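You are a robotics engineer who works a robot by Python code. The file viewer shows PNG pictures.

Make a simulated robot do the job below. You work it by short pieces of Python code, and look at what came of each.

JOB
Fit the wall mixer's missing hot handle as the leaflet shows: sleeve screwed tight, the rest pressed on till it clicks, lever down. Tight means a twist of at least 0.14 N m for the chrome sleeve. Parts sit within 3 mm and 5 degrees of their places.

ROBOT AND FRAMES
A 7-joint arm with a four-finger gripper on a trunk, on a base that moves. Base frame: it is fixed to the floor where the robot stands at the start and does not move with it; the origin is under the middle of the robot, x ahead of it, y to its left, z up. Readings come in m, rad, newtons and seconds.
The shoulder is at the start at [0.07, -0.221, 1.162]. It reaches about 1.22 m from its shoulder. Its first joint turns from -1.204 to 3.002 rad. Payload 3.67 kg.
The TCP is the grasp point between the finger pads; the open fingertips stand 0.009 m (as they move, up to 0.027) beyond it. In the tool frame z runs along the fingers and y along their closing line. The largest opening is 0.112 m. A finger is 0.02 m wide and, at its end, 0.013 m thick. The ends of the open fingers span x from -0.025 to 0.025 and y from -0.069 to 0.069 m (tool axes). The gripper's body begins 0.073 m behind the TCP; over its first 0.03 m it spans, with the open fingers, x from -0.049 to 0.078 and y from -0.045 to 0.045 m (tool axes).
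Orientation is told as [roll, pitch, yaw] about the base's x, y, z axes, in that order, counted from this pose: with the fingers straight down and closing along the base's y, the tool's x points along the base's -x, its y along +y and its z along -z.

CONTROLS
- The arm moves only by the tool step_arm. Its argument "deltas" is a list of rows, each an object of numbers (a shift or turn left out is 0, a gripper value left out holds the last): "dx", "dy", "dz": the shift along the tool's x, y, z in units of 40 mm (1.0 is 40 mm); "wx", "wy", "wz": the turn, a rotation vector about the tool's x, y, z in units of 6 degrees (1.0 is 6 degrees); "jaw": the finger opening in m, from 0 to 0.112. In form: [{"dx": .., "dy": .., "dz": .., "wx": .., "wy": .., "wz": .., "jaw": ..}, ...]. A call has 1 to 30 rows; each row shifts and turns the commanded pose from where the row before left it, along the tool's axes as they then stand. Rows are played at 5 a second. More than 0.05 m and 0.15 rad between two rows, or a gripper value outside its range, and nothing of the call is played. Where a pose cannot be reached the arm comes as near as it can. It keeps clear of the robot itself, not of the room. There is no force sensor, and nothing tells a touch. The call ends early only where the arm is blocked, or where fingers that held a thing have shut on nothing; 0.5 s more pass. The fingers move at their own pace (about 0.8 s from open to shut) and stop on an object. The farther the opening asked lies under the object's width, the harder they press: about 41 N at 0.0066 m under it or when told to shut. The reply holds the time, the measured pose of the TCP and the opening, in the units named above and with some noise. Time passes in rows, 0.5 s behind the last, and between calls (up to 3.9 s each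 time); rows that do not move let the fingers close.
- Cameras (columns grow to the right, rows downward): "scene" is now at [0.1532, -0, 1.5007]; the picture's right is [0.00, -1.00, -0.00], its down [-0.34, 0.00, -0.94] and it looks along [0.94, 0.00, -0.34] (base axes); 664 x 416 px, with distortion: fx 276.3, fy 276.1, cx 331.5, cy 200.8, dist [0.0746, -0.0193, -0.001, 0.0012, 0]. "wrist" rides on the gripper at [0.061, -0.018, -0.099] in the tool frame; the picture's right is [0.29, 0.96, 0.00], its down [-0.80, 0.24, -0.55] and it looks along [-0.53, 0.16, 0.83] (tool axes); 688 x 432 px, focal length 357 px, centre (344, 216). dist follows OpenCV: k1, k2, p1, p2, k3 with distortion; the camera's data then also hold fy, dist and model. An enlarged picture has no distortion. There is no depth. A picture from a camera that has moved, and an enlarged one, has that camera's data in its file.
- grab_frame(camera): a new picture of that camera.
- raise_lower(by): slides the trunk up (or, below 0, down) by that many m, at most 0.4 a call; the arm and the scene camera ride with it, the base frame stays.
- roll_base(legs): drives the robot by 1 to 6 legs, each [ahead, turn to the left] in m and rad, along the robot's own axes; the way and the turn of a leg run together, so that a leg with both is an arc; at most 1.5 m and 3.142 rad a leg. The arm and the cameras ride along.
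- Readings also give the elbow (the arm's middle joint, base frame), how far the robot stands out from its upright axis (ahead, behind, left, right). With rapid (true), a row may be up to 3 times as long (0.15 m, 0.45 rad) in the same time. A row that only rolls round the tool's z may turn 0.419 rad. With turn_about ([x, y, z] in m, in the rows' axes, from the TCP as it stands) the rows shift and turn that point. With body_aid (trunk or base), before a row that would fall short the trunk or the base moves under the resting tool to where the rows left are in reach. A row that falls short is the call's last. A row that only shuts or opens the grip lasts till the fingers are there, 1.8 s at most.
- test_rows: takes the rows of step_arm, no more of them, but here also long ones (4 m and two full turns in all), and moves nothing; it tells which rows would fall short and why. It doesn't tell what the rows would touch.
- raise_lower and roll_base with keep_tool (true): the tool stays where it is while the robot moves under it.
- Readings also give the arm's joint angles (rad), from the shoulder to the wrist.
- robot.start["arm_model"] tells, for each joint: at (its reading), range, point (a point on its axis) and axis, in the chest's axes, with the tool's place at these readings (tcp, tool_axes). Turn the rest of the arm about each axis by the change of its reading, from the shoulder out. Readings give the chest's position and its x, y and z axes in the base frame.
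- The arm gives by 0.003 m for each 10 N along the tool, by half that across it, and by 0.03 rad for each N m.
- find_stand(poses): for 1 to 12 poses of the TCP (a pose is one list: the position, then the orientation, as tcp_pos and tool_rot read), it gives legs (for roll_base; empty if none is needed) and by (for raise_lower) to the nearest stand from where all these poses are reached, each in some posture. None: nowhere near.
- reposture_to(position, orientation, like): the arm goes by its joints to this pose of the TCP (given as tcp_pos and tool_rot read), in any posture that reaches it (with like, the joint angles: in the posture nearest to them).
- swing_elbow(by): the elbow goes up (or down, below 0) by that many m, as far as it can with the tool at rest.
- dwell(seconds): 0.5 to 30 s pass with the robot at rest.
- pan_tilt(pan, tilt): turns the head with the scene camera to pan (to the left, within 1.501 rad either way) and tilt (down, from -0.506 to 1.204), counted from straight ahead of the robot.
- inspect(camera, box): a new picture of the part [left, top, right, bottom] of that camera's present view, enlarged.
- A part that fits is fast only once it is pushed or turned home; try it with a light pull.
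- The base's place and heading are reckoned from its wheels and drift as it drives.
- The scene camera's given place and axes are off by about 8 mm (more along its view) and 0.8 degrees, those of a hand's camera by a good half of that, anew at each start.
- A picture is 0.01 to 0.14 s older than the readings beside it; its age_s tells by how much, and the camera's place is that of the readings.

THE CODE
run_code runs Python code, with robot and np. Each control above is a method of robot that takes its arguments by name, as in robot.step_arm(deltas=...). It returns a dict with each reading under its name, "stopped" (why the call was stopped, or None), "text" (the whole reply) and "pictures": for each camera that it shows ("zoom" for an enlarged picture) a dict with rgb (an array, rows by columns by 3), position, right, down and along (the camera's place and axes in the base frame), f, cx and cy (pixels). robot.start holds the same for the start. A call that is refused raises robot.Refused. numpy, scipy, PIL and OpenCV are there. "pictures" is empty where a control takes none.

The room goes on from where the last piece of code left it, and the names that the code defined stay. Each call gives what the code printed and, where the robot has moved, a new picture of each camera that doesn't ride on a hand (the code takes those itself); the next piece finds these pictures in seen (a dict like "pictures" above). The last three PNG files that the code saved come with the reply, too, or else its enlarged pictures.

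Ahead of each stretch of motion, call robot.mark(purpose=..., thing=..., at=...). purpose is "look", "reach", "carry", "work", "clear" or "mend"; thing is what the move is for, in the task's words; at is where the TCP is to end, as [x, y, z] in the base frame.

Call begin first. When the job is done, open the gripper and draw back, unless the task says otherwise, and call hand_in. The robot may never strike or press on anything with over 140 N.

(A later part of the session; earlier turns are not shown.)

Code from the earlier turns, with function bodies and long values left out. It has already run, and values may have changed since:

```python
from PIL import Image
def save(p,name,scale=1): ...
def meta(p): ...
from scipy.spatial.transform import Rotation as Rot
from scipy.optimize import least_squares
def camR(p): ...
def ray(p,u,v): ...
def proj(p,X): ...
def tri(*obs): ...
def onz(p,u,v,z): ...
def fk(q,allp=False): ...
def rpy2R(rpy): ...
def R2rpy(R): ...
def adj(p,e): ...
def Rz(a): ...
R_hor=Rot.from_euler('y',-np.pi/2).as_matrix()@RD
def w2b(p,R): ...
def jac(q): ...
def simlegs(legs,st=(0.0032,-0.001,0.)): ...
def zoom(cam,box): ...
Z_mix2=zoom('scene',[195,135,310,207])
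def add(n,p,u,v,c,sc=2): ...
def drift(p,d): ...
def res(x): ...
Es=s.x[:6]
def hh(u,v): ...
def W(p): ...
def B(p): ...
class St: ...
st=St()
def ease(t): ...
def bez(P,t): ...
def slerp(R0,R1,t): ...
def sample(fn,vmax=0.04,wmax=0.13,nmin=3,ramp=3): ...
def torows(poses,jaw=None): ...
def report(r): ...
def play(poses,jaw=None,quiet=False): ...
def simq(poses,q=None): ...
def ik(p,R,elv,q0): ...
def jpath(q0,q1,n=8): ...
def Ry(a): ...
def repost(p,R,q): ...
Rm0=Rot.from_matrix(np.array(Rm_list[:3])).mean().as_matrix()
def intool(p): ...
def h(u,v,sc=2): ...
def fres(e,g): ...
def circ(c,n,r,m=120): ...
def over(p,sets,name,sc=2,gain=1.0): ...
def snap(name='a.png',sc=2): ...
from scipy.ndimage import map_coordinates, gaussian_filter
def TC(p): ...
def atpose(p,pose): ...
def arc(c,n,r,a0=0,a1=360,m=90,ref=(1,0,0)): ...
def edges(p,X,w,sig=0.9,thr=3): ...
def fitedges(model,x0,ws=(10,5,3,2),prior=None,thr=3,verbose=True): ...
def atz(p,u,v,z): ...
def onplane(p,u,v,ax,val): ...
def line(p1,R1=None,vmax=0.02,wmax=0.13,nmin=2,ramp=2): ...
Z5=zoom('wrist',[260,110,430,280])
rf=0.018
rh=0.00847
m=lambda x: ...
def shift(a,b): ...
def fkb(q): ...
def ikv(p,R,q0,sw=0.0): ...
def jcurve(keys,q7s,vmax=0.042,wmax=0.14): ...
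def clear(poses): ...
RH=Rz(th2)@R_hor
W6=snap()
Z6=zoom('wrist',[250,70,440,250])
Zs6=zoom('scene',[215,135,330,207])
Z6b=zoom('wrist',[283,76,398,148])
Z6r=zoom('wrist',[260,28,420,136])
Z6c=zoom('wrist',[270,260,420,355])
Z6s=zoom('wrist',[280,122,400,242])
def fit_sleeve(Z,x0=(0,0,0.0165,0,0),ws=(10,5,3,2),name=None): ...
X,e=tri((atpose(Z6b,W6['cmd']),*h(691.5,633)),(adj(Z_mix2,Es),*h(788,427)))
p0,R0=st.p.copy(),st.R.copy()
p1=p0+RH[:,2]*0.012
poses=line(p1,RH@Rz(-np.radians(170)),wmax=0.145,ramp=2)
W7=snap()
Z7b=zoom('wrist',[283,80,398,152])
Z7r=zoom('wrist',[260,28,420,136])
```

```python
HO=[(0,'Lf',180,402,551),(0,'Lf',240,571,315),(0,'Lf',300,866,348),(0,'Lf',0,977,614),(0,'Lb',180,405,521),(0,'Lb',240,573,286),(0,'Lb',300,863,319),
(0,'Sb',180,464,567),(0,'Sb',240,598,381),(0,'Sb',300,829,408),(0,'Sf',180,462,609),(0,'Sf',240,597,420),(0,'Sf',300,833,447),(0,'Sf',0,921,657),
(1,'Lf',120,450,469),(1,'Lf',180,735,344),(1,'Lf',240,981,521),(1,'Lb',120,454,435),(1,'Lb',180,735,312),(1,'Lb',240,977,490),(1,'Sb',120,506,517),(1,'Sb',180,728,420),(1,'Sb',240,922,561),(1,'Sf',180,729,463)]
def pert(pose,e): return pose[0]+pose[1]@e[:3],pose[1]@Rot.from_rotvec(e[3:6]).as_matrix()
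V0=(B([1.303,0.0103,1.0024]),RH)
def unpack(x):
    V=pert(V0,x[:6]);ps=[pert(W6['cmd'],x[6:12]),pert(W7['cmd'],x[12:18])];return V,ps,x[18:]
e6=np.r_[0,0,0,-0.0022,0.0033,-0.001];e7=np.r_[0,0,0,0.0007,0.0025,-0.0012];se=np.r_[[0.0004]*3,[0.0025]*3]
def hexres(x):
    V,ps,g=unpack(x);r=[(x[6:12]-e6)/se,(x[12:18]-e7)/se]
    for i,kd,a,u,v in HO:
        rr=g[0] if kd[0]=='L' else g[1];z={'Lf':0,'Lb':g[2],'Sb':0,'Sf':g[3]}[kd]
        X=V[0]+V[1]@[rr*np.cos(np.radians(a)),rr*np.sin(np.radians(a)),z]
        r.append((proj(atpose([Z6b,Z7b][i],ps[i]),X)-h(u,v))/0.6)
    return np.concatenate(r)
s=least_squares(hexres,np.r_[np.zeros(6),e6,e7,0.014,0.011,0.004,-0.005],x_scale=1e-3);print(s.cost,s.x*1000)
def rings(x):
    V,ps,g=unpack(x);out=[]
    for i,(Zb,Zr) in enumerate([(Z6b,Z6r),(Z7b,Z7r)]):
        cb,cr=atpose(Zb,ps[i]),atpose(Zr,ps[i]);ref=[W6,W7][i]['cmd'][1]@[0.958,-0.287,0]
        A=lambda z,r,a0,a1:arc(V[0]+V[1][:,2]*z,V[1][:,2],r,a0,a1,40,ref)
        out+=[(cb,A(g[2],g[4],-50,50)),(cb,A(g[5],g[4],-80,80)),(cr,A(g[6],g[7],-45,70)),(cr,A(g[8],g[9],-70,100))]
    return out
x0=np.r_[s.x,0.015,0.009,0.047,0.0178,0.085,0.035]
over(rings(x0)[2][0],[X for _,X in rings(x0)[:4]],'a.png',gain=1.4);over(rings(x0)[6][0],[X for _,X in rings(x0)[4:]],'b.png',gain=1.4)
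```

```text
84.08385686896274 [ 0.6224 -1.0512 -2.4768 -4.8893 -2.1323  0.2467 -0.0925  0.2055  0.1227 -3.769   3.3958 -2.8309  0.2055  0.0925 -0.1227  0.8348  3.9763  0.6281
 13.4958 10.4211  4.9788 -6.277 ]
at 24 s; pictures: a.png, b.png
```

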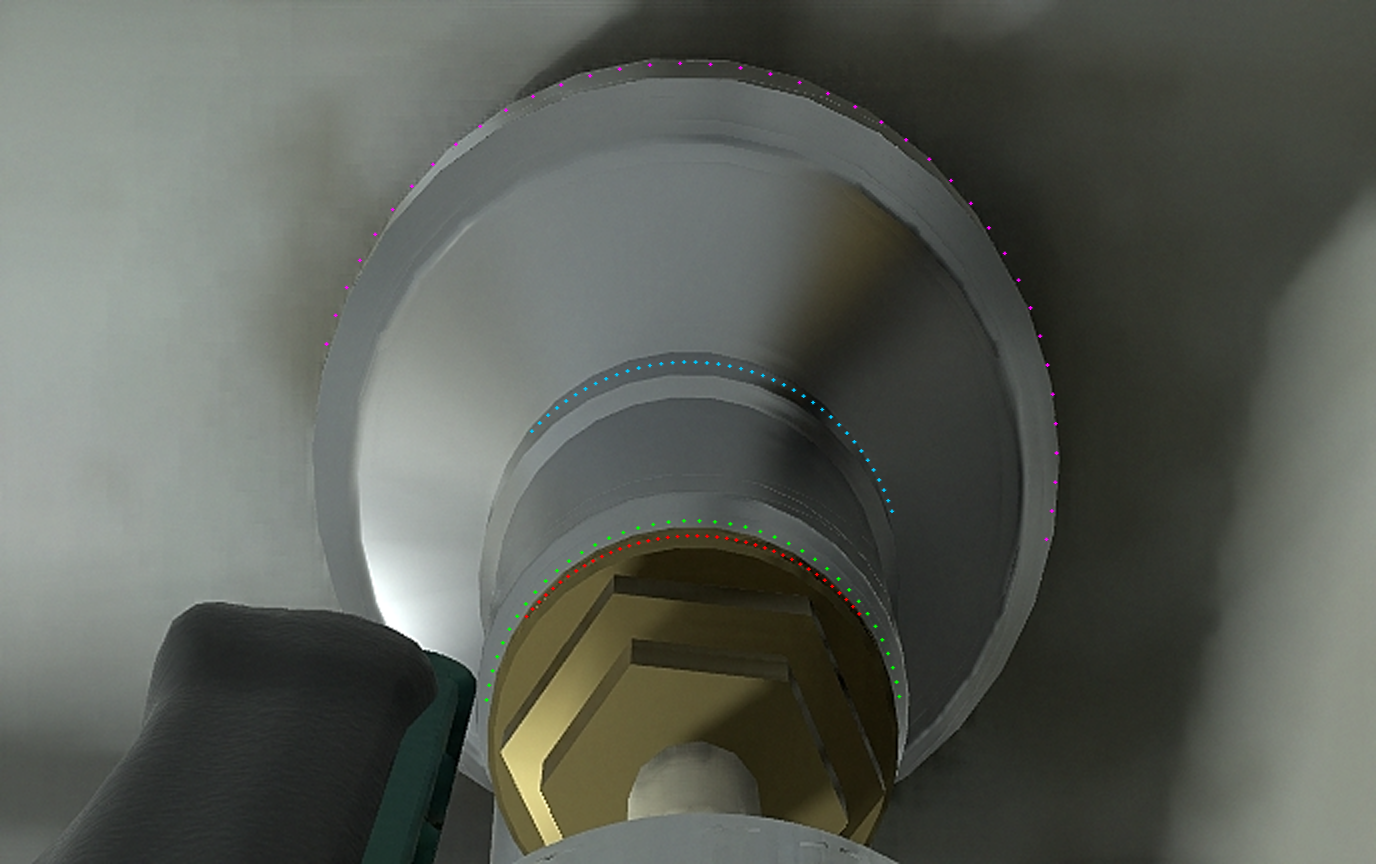

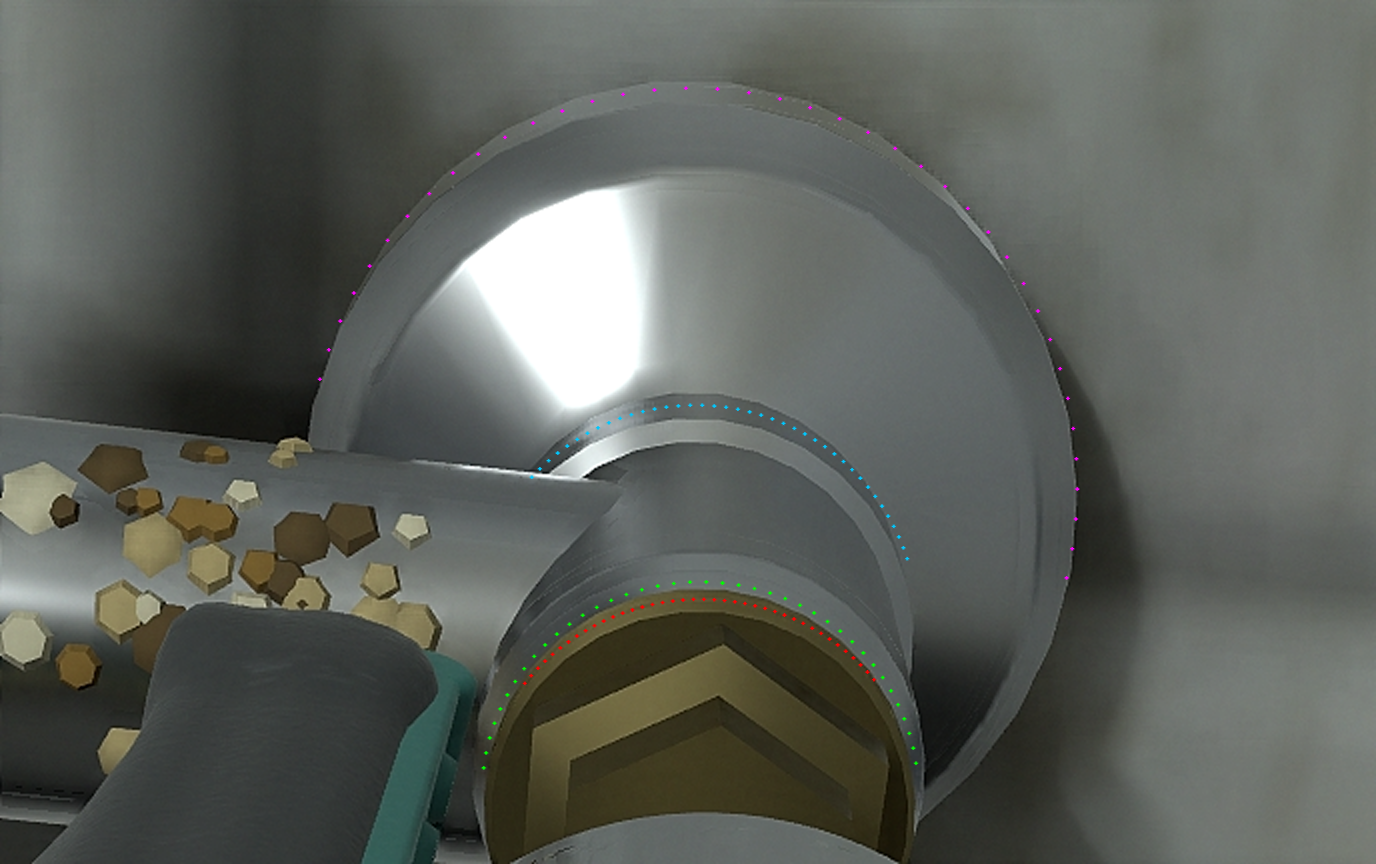

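```python
print(s.fun[12:].reshape(-1,2).round(1).T)
def rings(x):
    V,ps,g=unpack(x);out=[]
    for i,(Zb,Zr) in enumerate([(Z6b,Z6r),(Z7b,Z7r)]):
        cb,cr=atpose(Zb,ps[i]),atpose(Zr,ps[i]);ref=[W6,W7][i]['cmd'][1]@[0.958,-0.287,0]
        A=lambda z,r,a0,a1:arc(V[0]+V[1][:,2]*z,V[1][:,2],r,a0,a1,40,ref)
        out+=[(cb,A(g[10],g[4],-60,60)),(cb,A(g[5],g[4],-80,80)),(cr,A(g[6],g[7],-45,70)),(cr,A(g[8],g[9],-70,75))]
    return out
x0=np.r_[s.x,0.0145,0.0095,0.051,0.0176,0.087,0.035,0.004]
x=fitedges(rings,x0,ws=(4,3,2),prior=lambda x:np.r_[hexres(x)[:12],0.6*hexres(x)[12:]],thr=1.5);print(x*1000)
xV=x.copy();V,ps,gV=unpack(x)
print('valve W',W(V[0]),'axis yaw',np.degrees(np.arctan2(V[1][1,2],V[1][0,2])),'pitch',np.degrees(np.arcsin(V[1][2,2])))
for P_ in ps: print('in tool',P_[1].T@(V[0]-P_[0])*1000,P_[1].T@V[1][:,2]*1000)
over(rings(x)[2][0],[X for _,X in rings(x)[:4]],'a.png',gain=1.4);over(rings(x)[6][0],[X for _,X in rings(x)[4:]],'b.png',gain=1.4)
c7=atpose(W7,ps[1]);a,b=[onz(c7,*h(*q),0.838) for q in [(0,463),(1283,561)]];print(W(a),W(b),np.degrees(np.arctan2(*(a-b)[[1,0]]))-90)
# stem tip from the scene view, tied to the hex
cs=adj(Z_mix2,Es)
for z in (-0.0063,-0.018,-0.020,-0.022,-0.024,-0.026): print(z,(proj(cs,V[0]+V[1][:,2]*z)+.5)*2-.5)
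over(cs,[arc(V[0]+V[1][:,2]*z,V[1][:,2],r,0,360,30,(0,0,1)) for z,r in [(gV[5],gV[4]),(-0.0063,0.0045),(-0.021,0.0045),(gV[8],gV[9])]],'c.png',sc=4,gain=1.4)
Image.open('c.png').crop((1150,320,1900,1000)).save('c.png')
```

```text
[[-1.2 -1.   1.7  1.2  0.5 -1.4  0.2  2.5  0.2 -1.8  0.3  0.  -0.8 -0.3 -0.7  0.3  2.9 -0.4 -1.3  0.2  1.4 -0.5 -2.3  0.5]
 [ 3.4  1.5  1.5  2.  -0.3  0.3 -0.1 -4.1 -1.  -2.6 -1.   1.2  0.  -0.8  2.6  1.2  5.7  0.5 -0.7  0.3 -3.2 -2.7 -4.4  0.8]]
n 363 rms 0.53
[ 0.5903 -1.0521 -2.6133 -6.5695 -1.2463  1.2333 -0.0666  0.156   0.1021 -4.1292  2.7488 -1.9165  0.1549  0.0689 -0.1023  0.1686  4.3517 -0.2936
 13.4872 10.413   4.9847 -6.2826 14.5815  8.7858 53.6627 17.2831 92.4679 34.5985  3.1686]
valve W [1.3004 0.0092 1.0018] axis yaw 15.076363274903663 pitch 0.07163987793979411
in tool [ 0.0993 -0.4077 95.2899] [ -9.4306  -4.2352 999.9466]
in tool [-0.6596  0.2392 83.4923] [ -4.259   -6.5181 999.9697]
[1.3938 0.3149 0.838 ] [ 1.3998 -0.3325  0.838 ] 14.930523486518524
-0.0063 [794.3572 433.9479]
-0.018 [804.3455 451.9717]
-0.02 [806.0712 455.0857]
-0.022 [807.8023 458.2094]
-0.024 [809.5388 461.3429]
-0.026 [811.2808 464.4863]
at 24 s; pictures: a.png, b.png, c.png
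```

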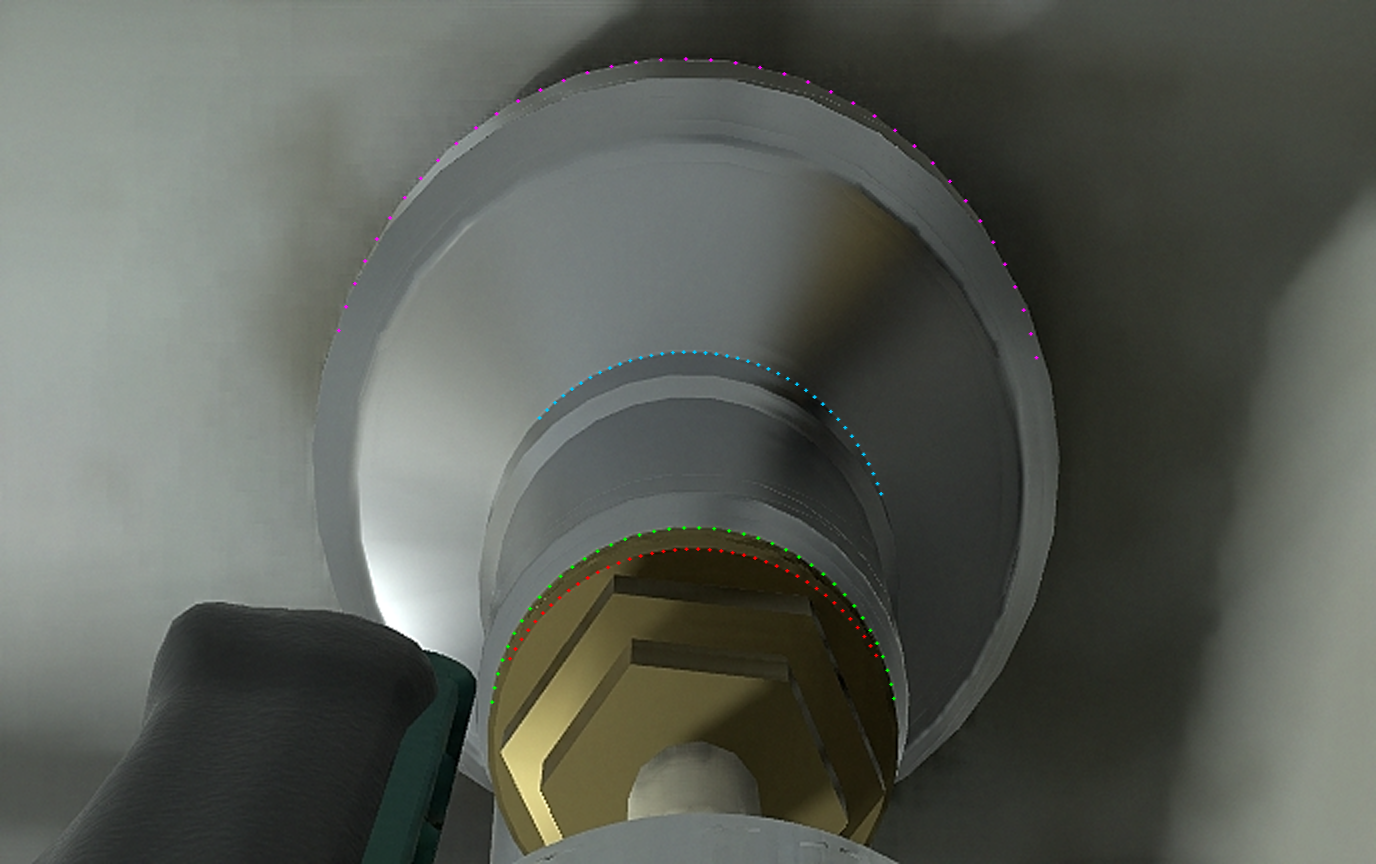

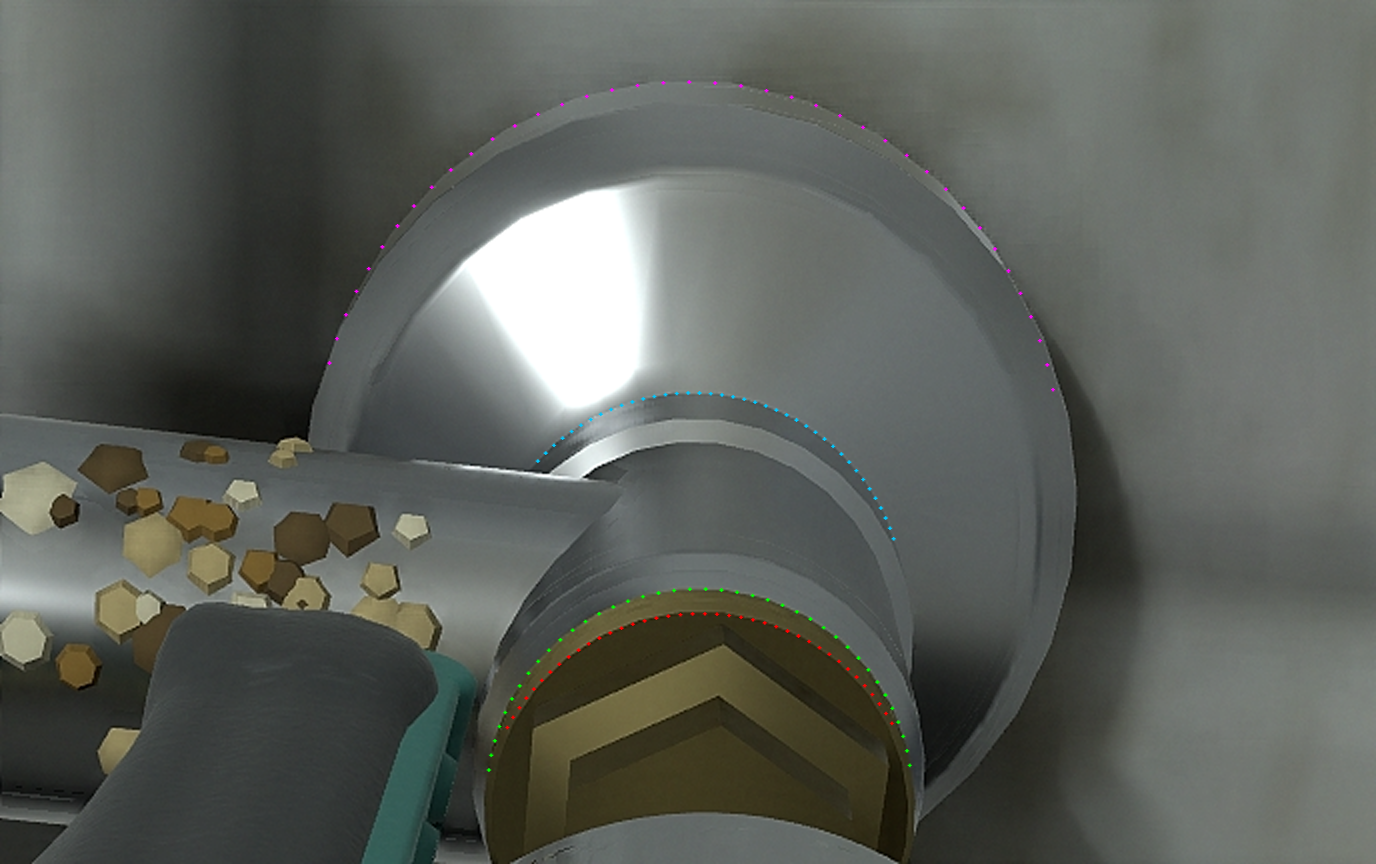

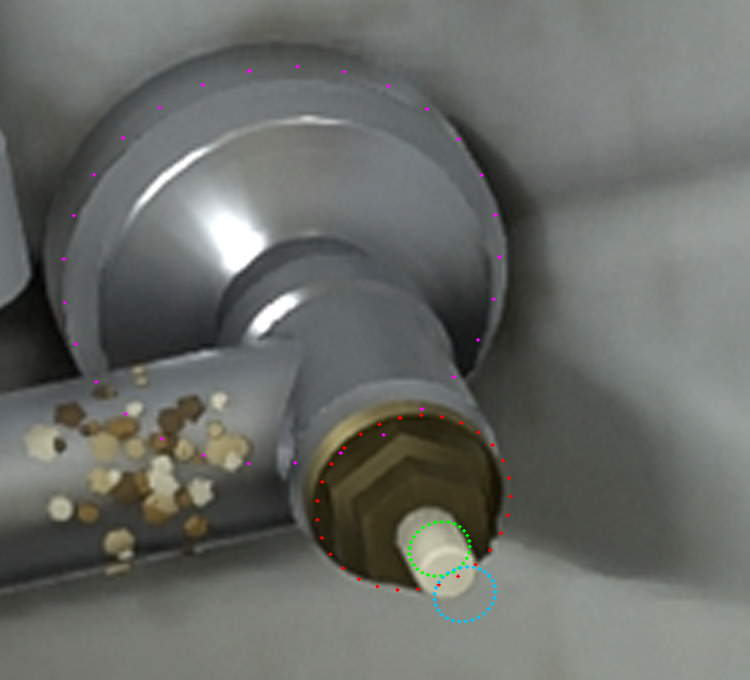

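```python
VP=V[0].copy();VR=Rz(np.radians(15.0))@R_hor
def vpose(z,roll,x=0,y=0): return VP+VR@np.array([x,y,z])/1000,VR@Rz(np.radians(roll))
def inV(p): return VR.T@(np.array(p)-VP)*1000
def mosaic(f=2):
    # the whole wrist view at f times the resolution
    Wd,Ht=688*f,432*f;out=np.zeros((Ht,Wd,3),np.uint8);base=robot.grab_frame(camera='wrist')['pictures']['wrist']
    for i in range(f):
        for j in range(f):
            z=zoom('wrist',[688*i/f,432*j/f,688*(i+1)/f,432*(j+1)/f]);out[432*j:432*(j+1),688*i:688*(i+1)]=z['rgb']
            if i==0 and j==0: q=dict(z)
            elif abs(z['cx']+688*i-q['cx'])>0.3 or abs(z['cy']+432*j-q['cy'])>0.3 or abs(z['f']-q['f'])>0.3: print('mismatch',i,j,z['f'],z['cx']+688*i,z['cy']+432*j,q['f'],q['cx'],q['cy'])
    q['rgb']=out;q['cmd']=(st.p.copy(),st.R.copy());return q
M7=mosaic(3);M7['pose']=ps[1];print(M7['f'],M7['cx'],M7['cy'])
p1,R1=vpose(-41,-176);p0,R0=st.p.copy(),st.R.copy()
ctrl=[p0,vpose(-70,0)[0],p1]
r=play(sample(lambda t:(bez(ctrl,t),slerp(R0,R1,t)),vmax=0.012,ramp=2))
W8=snap();M8=mosaic(3);Z8=zoom('wrist',[250,70,440,250]);save(Z8,'b.png',2)
```

```text
1071.3 1032.0 648.0
t 25.5 stopped None | cmdW [1.2594 0.0088 1.0018] measW [1.2595 0.0089 1.0013] | err tool mm [-0.5 -0.   0.1] mrad [-5.3  1.5 -1. ] | grip 0.036
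   q [2.162, -0.3, -0.178, 1.775, 0.136, 1.145, -2.813] elbowW [0.8075 0.1089 1.4109] chest [0.2457, 0.2605, 1.1628]
cam-derived tcp err (tool mm) [ 0.  -0.6  1.4] mrad [-4.5  0.6 -1.8]
fk tcp err (tool mm) [-0.  -2.   0.4] mrad [-2.3  1.  -1.2]
at 26 s; pictures: scene, a.png, b.png
```

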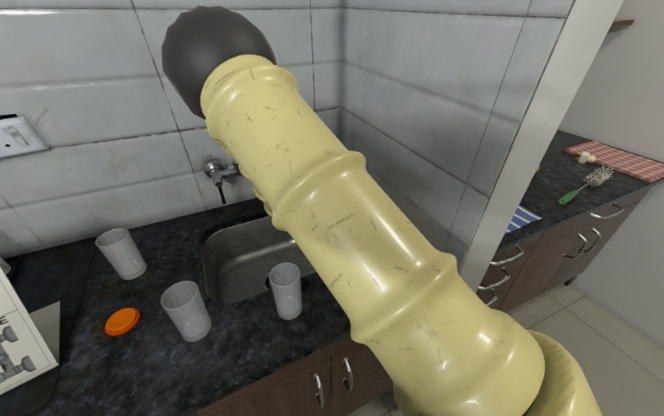

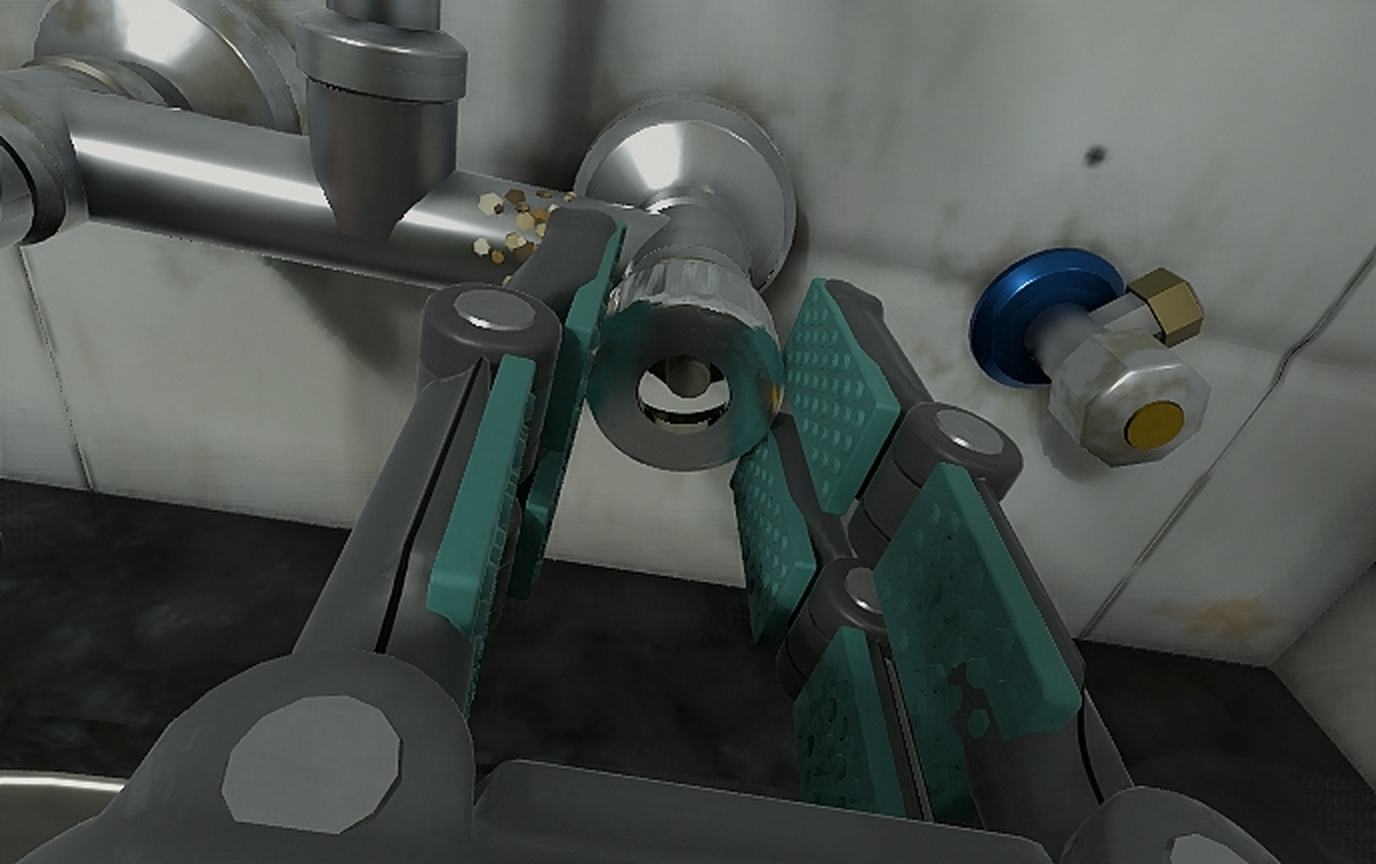

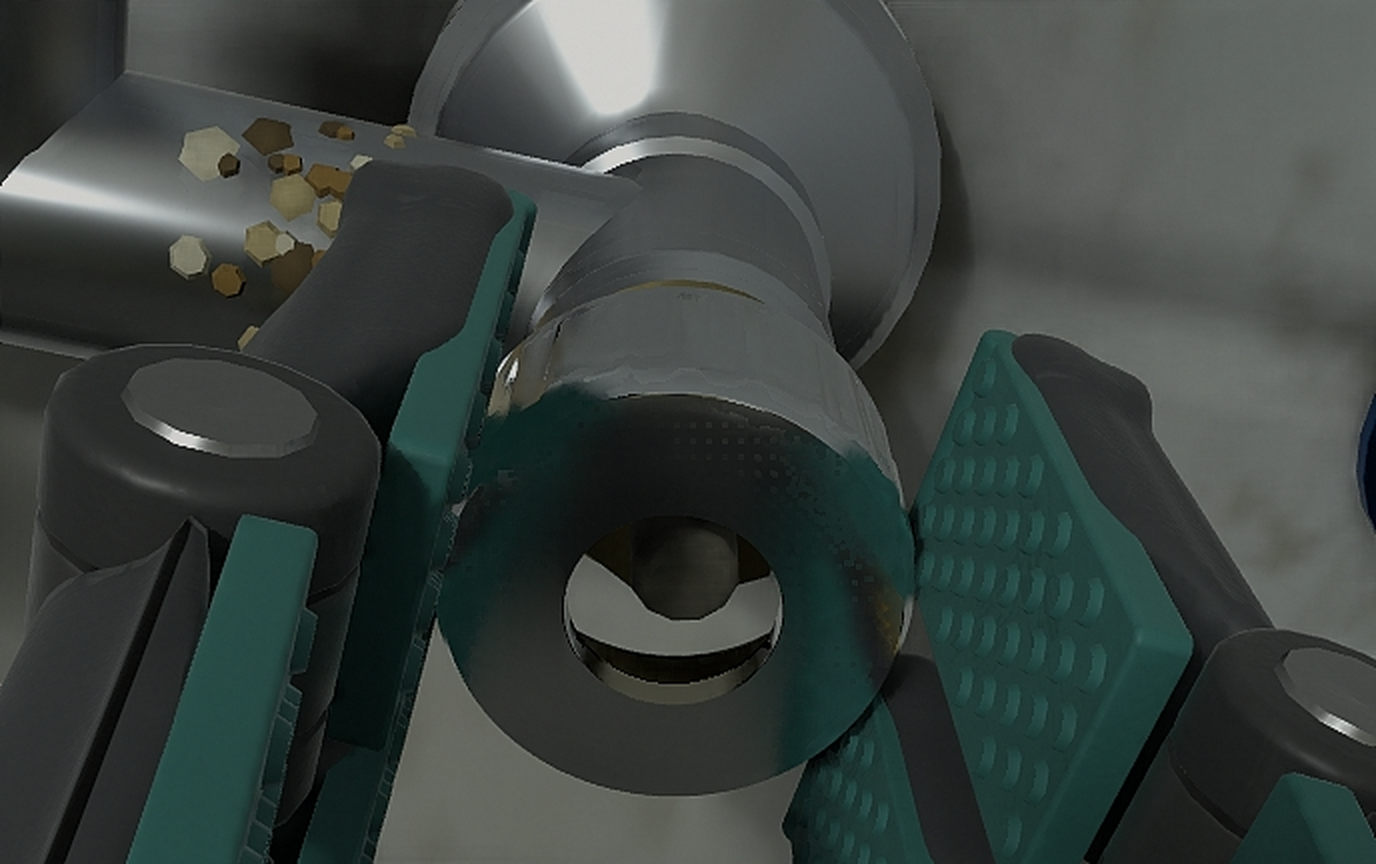

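```python
Z8r=zoom('wrist',[270,42,420,140]);Z8s=zoom('wrist',[285,160,400,232])
RG=dict(brass=(gV[5],gV[4]),collar=(gV[6],gV[7]),ros=(gV[8],gV[9]))
def varc(z,r,a0,a1,R,m=40): return arc(VP+VR[:,2]*z,VR[:,2],r,a0,a1,m,R@[0.958,-0.287,0])
def rot_read(w):
    a=Rot.from_matrix(w['cmd'][1].T@rpy2R(w['read']['tool_rot'])).as_rotvec();b=Rot.from_matrix(w['cmd'][1].T@camR(w)@Rm0.T).as_rotvec();return (a+b)/2
def m8(x):
    P_=pert(W8['cmd'],x[:6]);c=atpose(Z8r,P_);c2=atpose(Z8s,P_)
    return [(c,varc(*RG['brass'],-18,18,P_[1])),(c,varc(*RG['collar'],-40,60,P_[1])),(c,varc(*RG['ros'],-65,75,P_[1])),(c2,varc(x[6],x[7],110,250,P_[1]))]
e0=np.r_[0,0,0,rot_read(W8)];sg=np.r_[[0.0007]*3,[0.002]*3]
x=fitedges(m8,np.r_[0,-0.0008,0,e0[3:],-0.0188,0.0044],ws=(6,3,2),prior=lambda x:2*(x[:6]-e0)/sg,thr=1.5);print(x*1000)
P8=pert(W8['cmd'],x[:6]);print('tcp in V',inV(P8[0]),'sleeve back in V',inV(P8[0]+P8[1][:,2]*0.036));stem_z,stem_r=x[6:]
over(m8(x)[0][0],[X for _,X in m8(x)],'a.png',gain=1.4);over(m8(x)[3][0],[X for _,X in m8(x)],'b.png',gain=1.8)
```

```text
n 164 rms 0.44
[ -0.161   -0.8544  -0.1268  -4.955    1.249   -1.421  -18.7375   4.2933]
tcp in V [  0.101    0.8636 -41.1268] sleeve back in V [ 0.0685  0.6825 -5.1273]
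at 26 s; pictures: a.png, b.png
```

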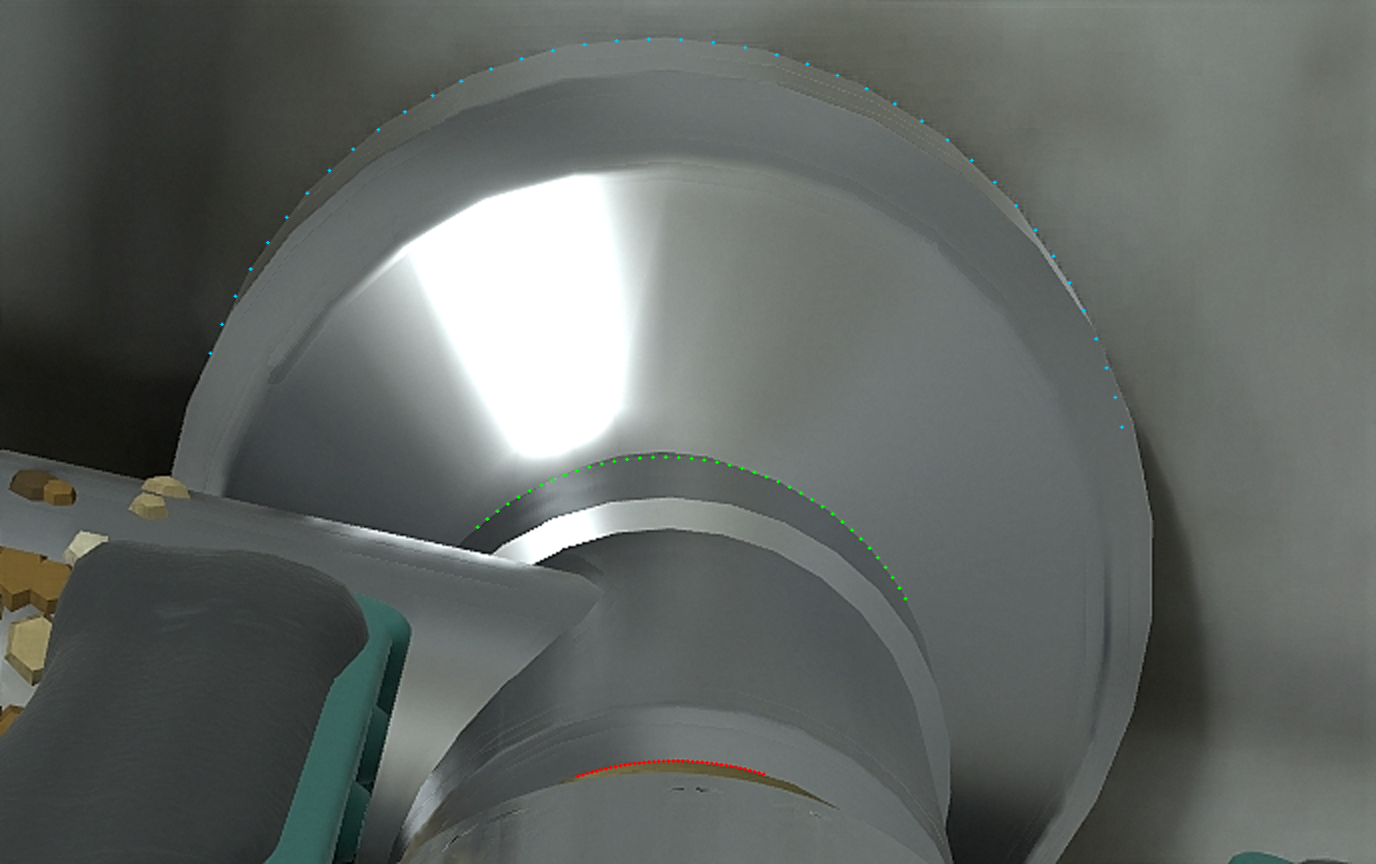

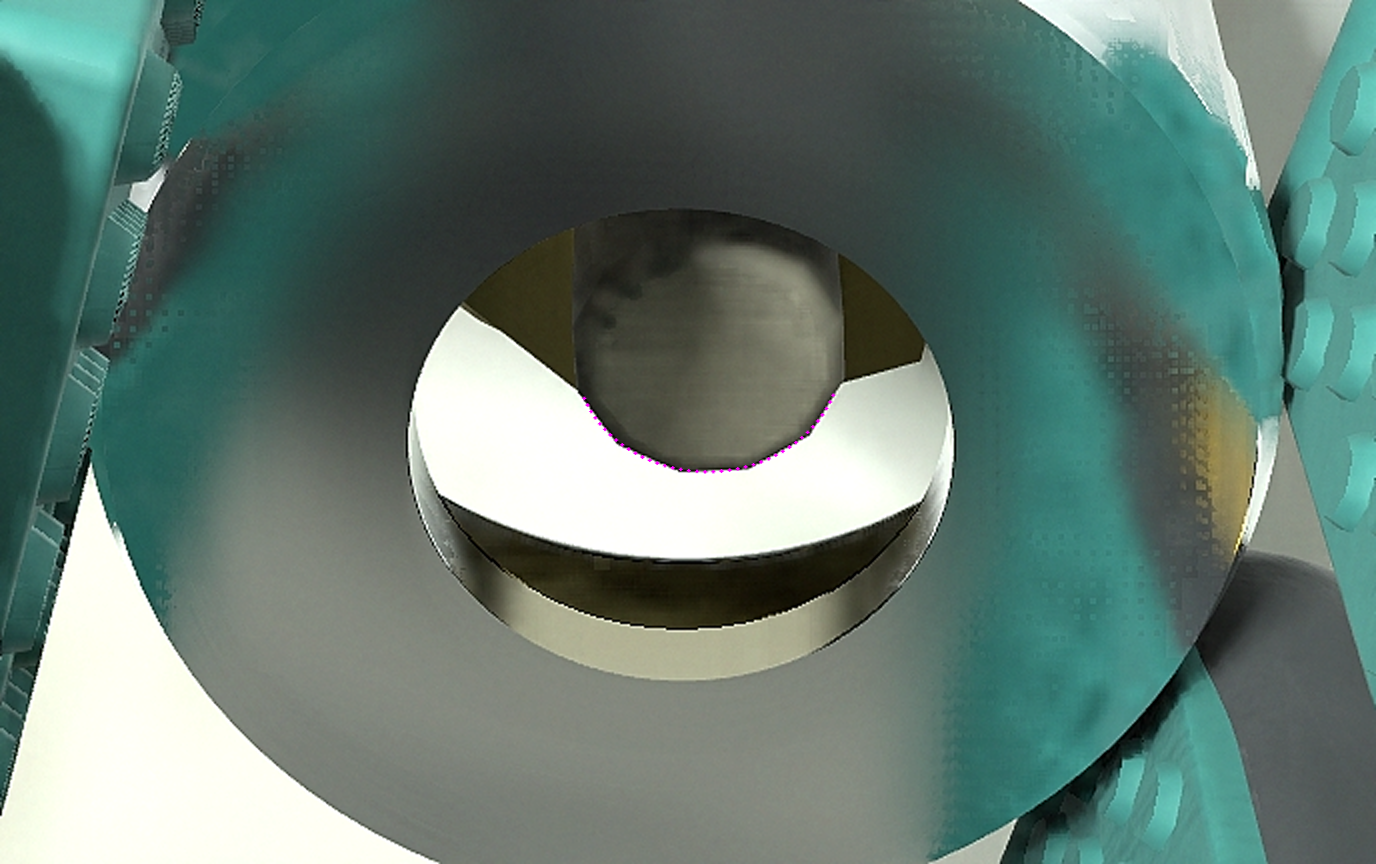

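```python
def gauge(x0=None,name='b.png',stem0=None):
    Z=zoom('wrist',[283,160,401,234]);T=TC(Z);ref=[0.958,-0.287,0]
    m=lambda x:[(T,arc([0,x[0],x[1]],[0,0,1],rh,0,360,90,ref))]
    xs=fitedges(m,[0,0.0165] if x0 is None else x0,ws=(14,7,3,2),thr=1.2,verbose=False)
    m2=lambda x:[(T,arc([0,x[0],x[1]],[0,0,1],stem_r,85,275,50,ref))]
    g=gaussian_filter(np.asarray(Z['rgb'],float).mean(2),1.5);G=np.hypot(*np.gradient(g))
    best=max(((np.sqrt(map_coordinates(G,proj(T,m2([y,z])[0][1]).T[::-1],order=1)).mean(),y,z) for y in np.arange(-0.0015,0.0016,0.0002) for z in np.arange(0.005,0.024,0.0002)))
    xt=fitedges(m2,best[1:] if stem0 is None else stem0,ws=(4,3),thr=1.0,verbose=False)
    print('sleeve face y,z',xs*1000,'stem tip y,z',xt*1000,'stem stands out',round((xs[1]-xt[1])*1000,2),'tcp z in V',round((stem_z-xt[1])*1000,2),'cmd',inV(st.p))
    if name: over(T,[m(xs)[0][1],m2(xt)[0][1]],name,gain=1.5)
    return Z,xs,xt
p0,R0=st.p.copy(),st.R.copy()
ctrl=[p0,vpose(-38,0,0,-0.7)[0],vpose(-36,0,0,-0.7)[0],vpose(-30,0,0,-0.7)[0]]
r=play(sample(lambda t:(bez(ctrl,t),R0),vmax=0.003,ramp=1))
W9=snap();G9=gauge()
```

```text
t 26.8 stopped None | cmdW [1.2704 0.0082 1.0018] measW [1.2713 0.0075 1.0014] | err tool mm [-0.4  0.8  0.9] mrad [ 1.6  0.8 -3. ] | grip 0.036
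   q [2.152, -0.295, -0.185, 1.745, 0.129, 1.127, -2.81] elbowW [0.8087 0.1059 1.4046] chest [0.2459, 0.2606, 1.1628]
cam-derived tcp err (tool mm) [-1.1 -0.5  2.7] mrad [ 1.1  0.3 -1.1]
fk tcp err (tool mm) [ 0.9 -1.4  1. ] mrad [ 0.7  1.9 -0.2]
sleeve face y,z [-0.1161 16.3025] stem tip y,z [-0.1447 11.0989] stem stands out 5.2 tcp z in V -29.84 cmd [  0.   -0.7 -30. ]
at 27 s; pictures: scene, a.png, b.png
```

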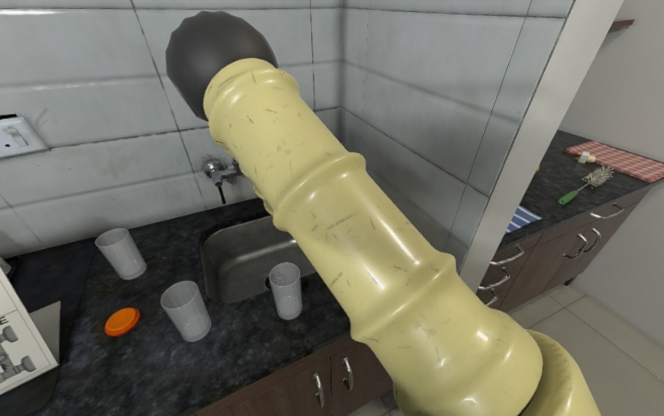

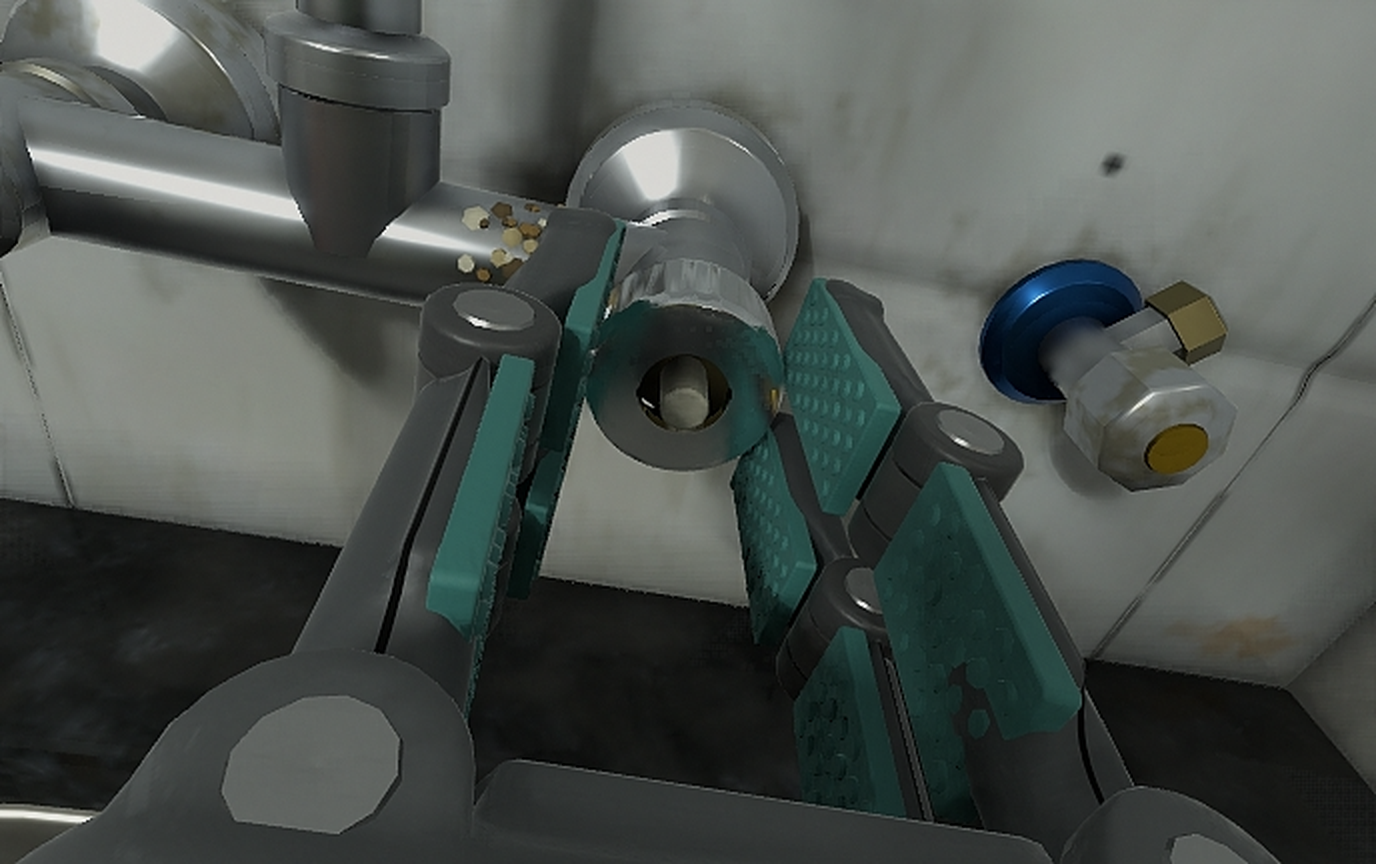

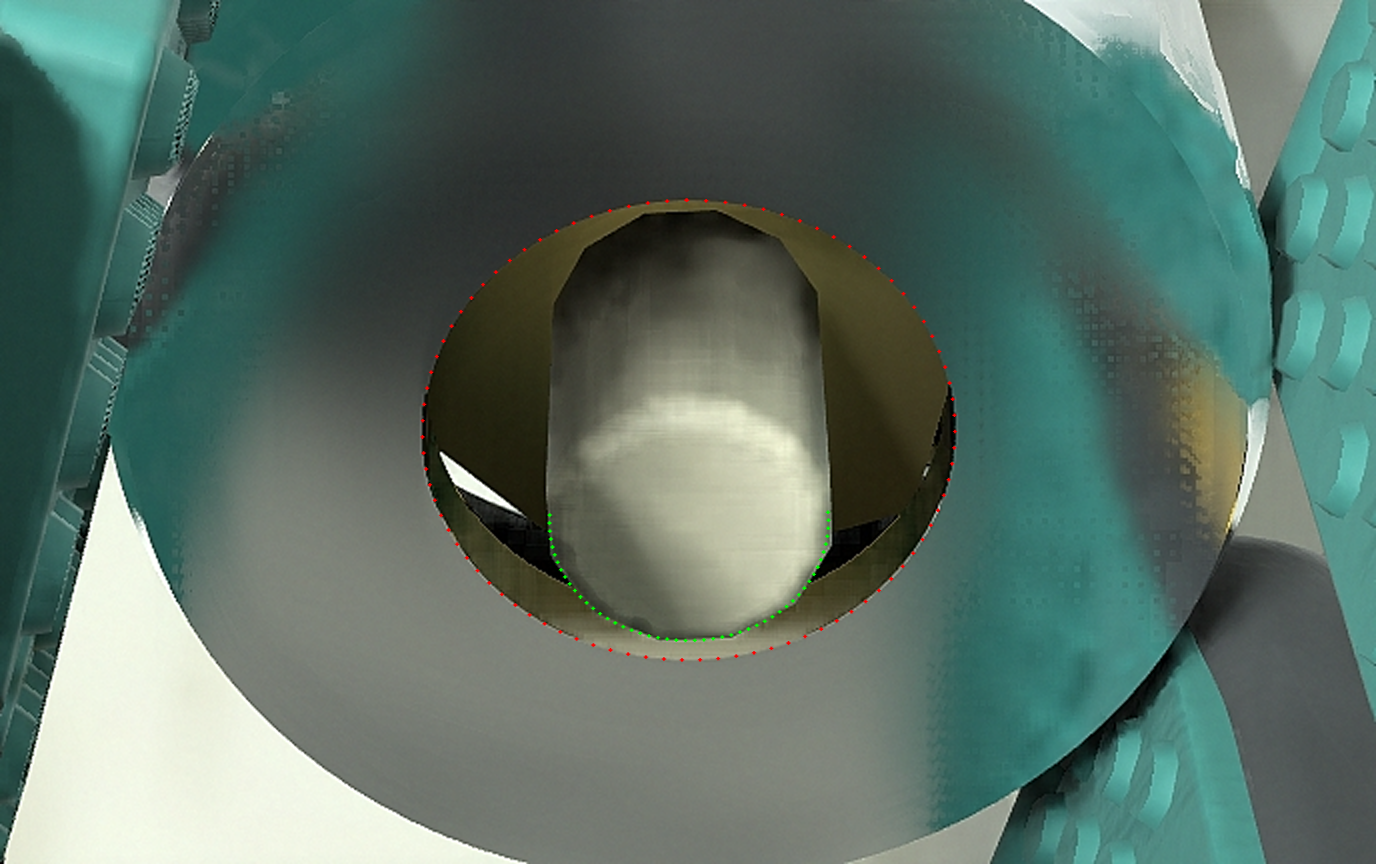

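```python
robot.mark(purpose='work',thing='chrome sleeve',at=vpose(-27.5,0,0,-0.6)[0].tolist())
st.roll=-176.
poses=[vpose(-29.3,-172,0,-0.6),vpose(-28.6,-165,0,-0.55),vpose(-28.2,-157,0,-0.5)]+[vpose(-28.2,a,0,-0.5) for a in np.linspace(-157,-86,6)[1:]]
r=play(poses,jaw=0.0335);st.roll=-86
W10=snap();G10=gauge()
```

```text
t 28.9 stopped None | cmdW [1.2722 0.0084 1.0018] measW [1.2717 0.0076 1.0016] | err tool mm [ 0.9  0.1 -0.5] mrad [-4.8 -0.4 -1.8] | grip 0.036
   q [2.115, 0.243, 0.326, 1.745, -0.054, 1.141, -1.883] elbowW [ 0.8212 -0.1503  1.3948] chest [0.2455, 0.2605, 1.1621]
cam-derived tcp err (tool mm) [0.1 1.8 0.9] mrad [-4.2 -0.6 -1.5]
fk tcp err (tool mm) [-1.2  0.6 -1. ] mrad [-5.4 -0.6 -0.8]
sleeve face y,z [-0.0077 16.1446] stem tip y,z [-0.017  10.6865] stem stands out 5.46 tcp z in V -29.42 cmd [  0.   -0.5 -28.2]
at 29 s; pictures: scene, a.png, b.png
```

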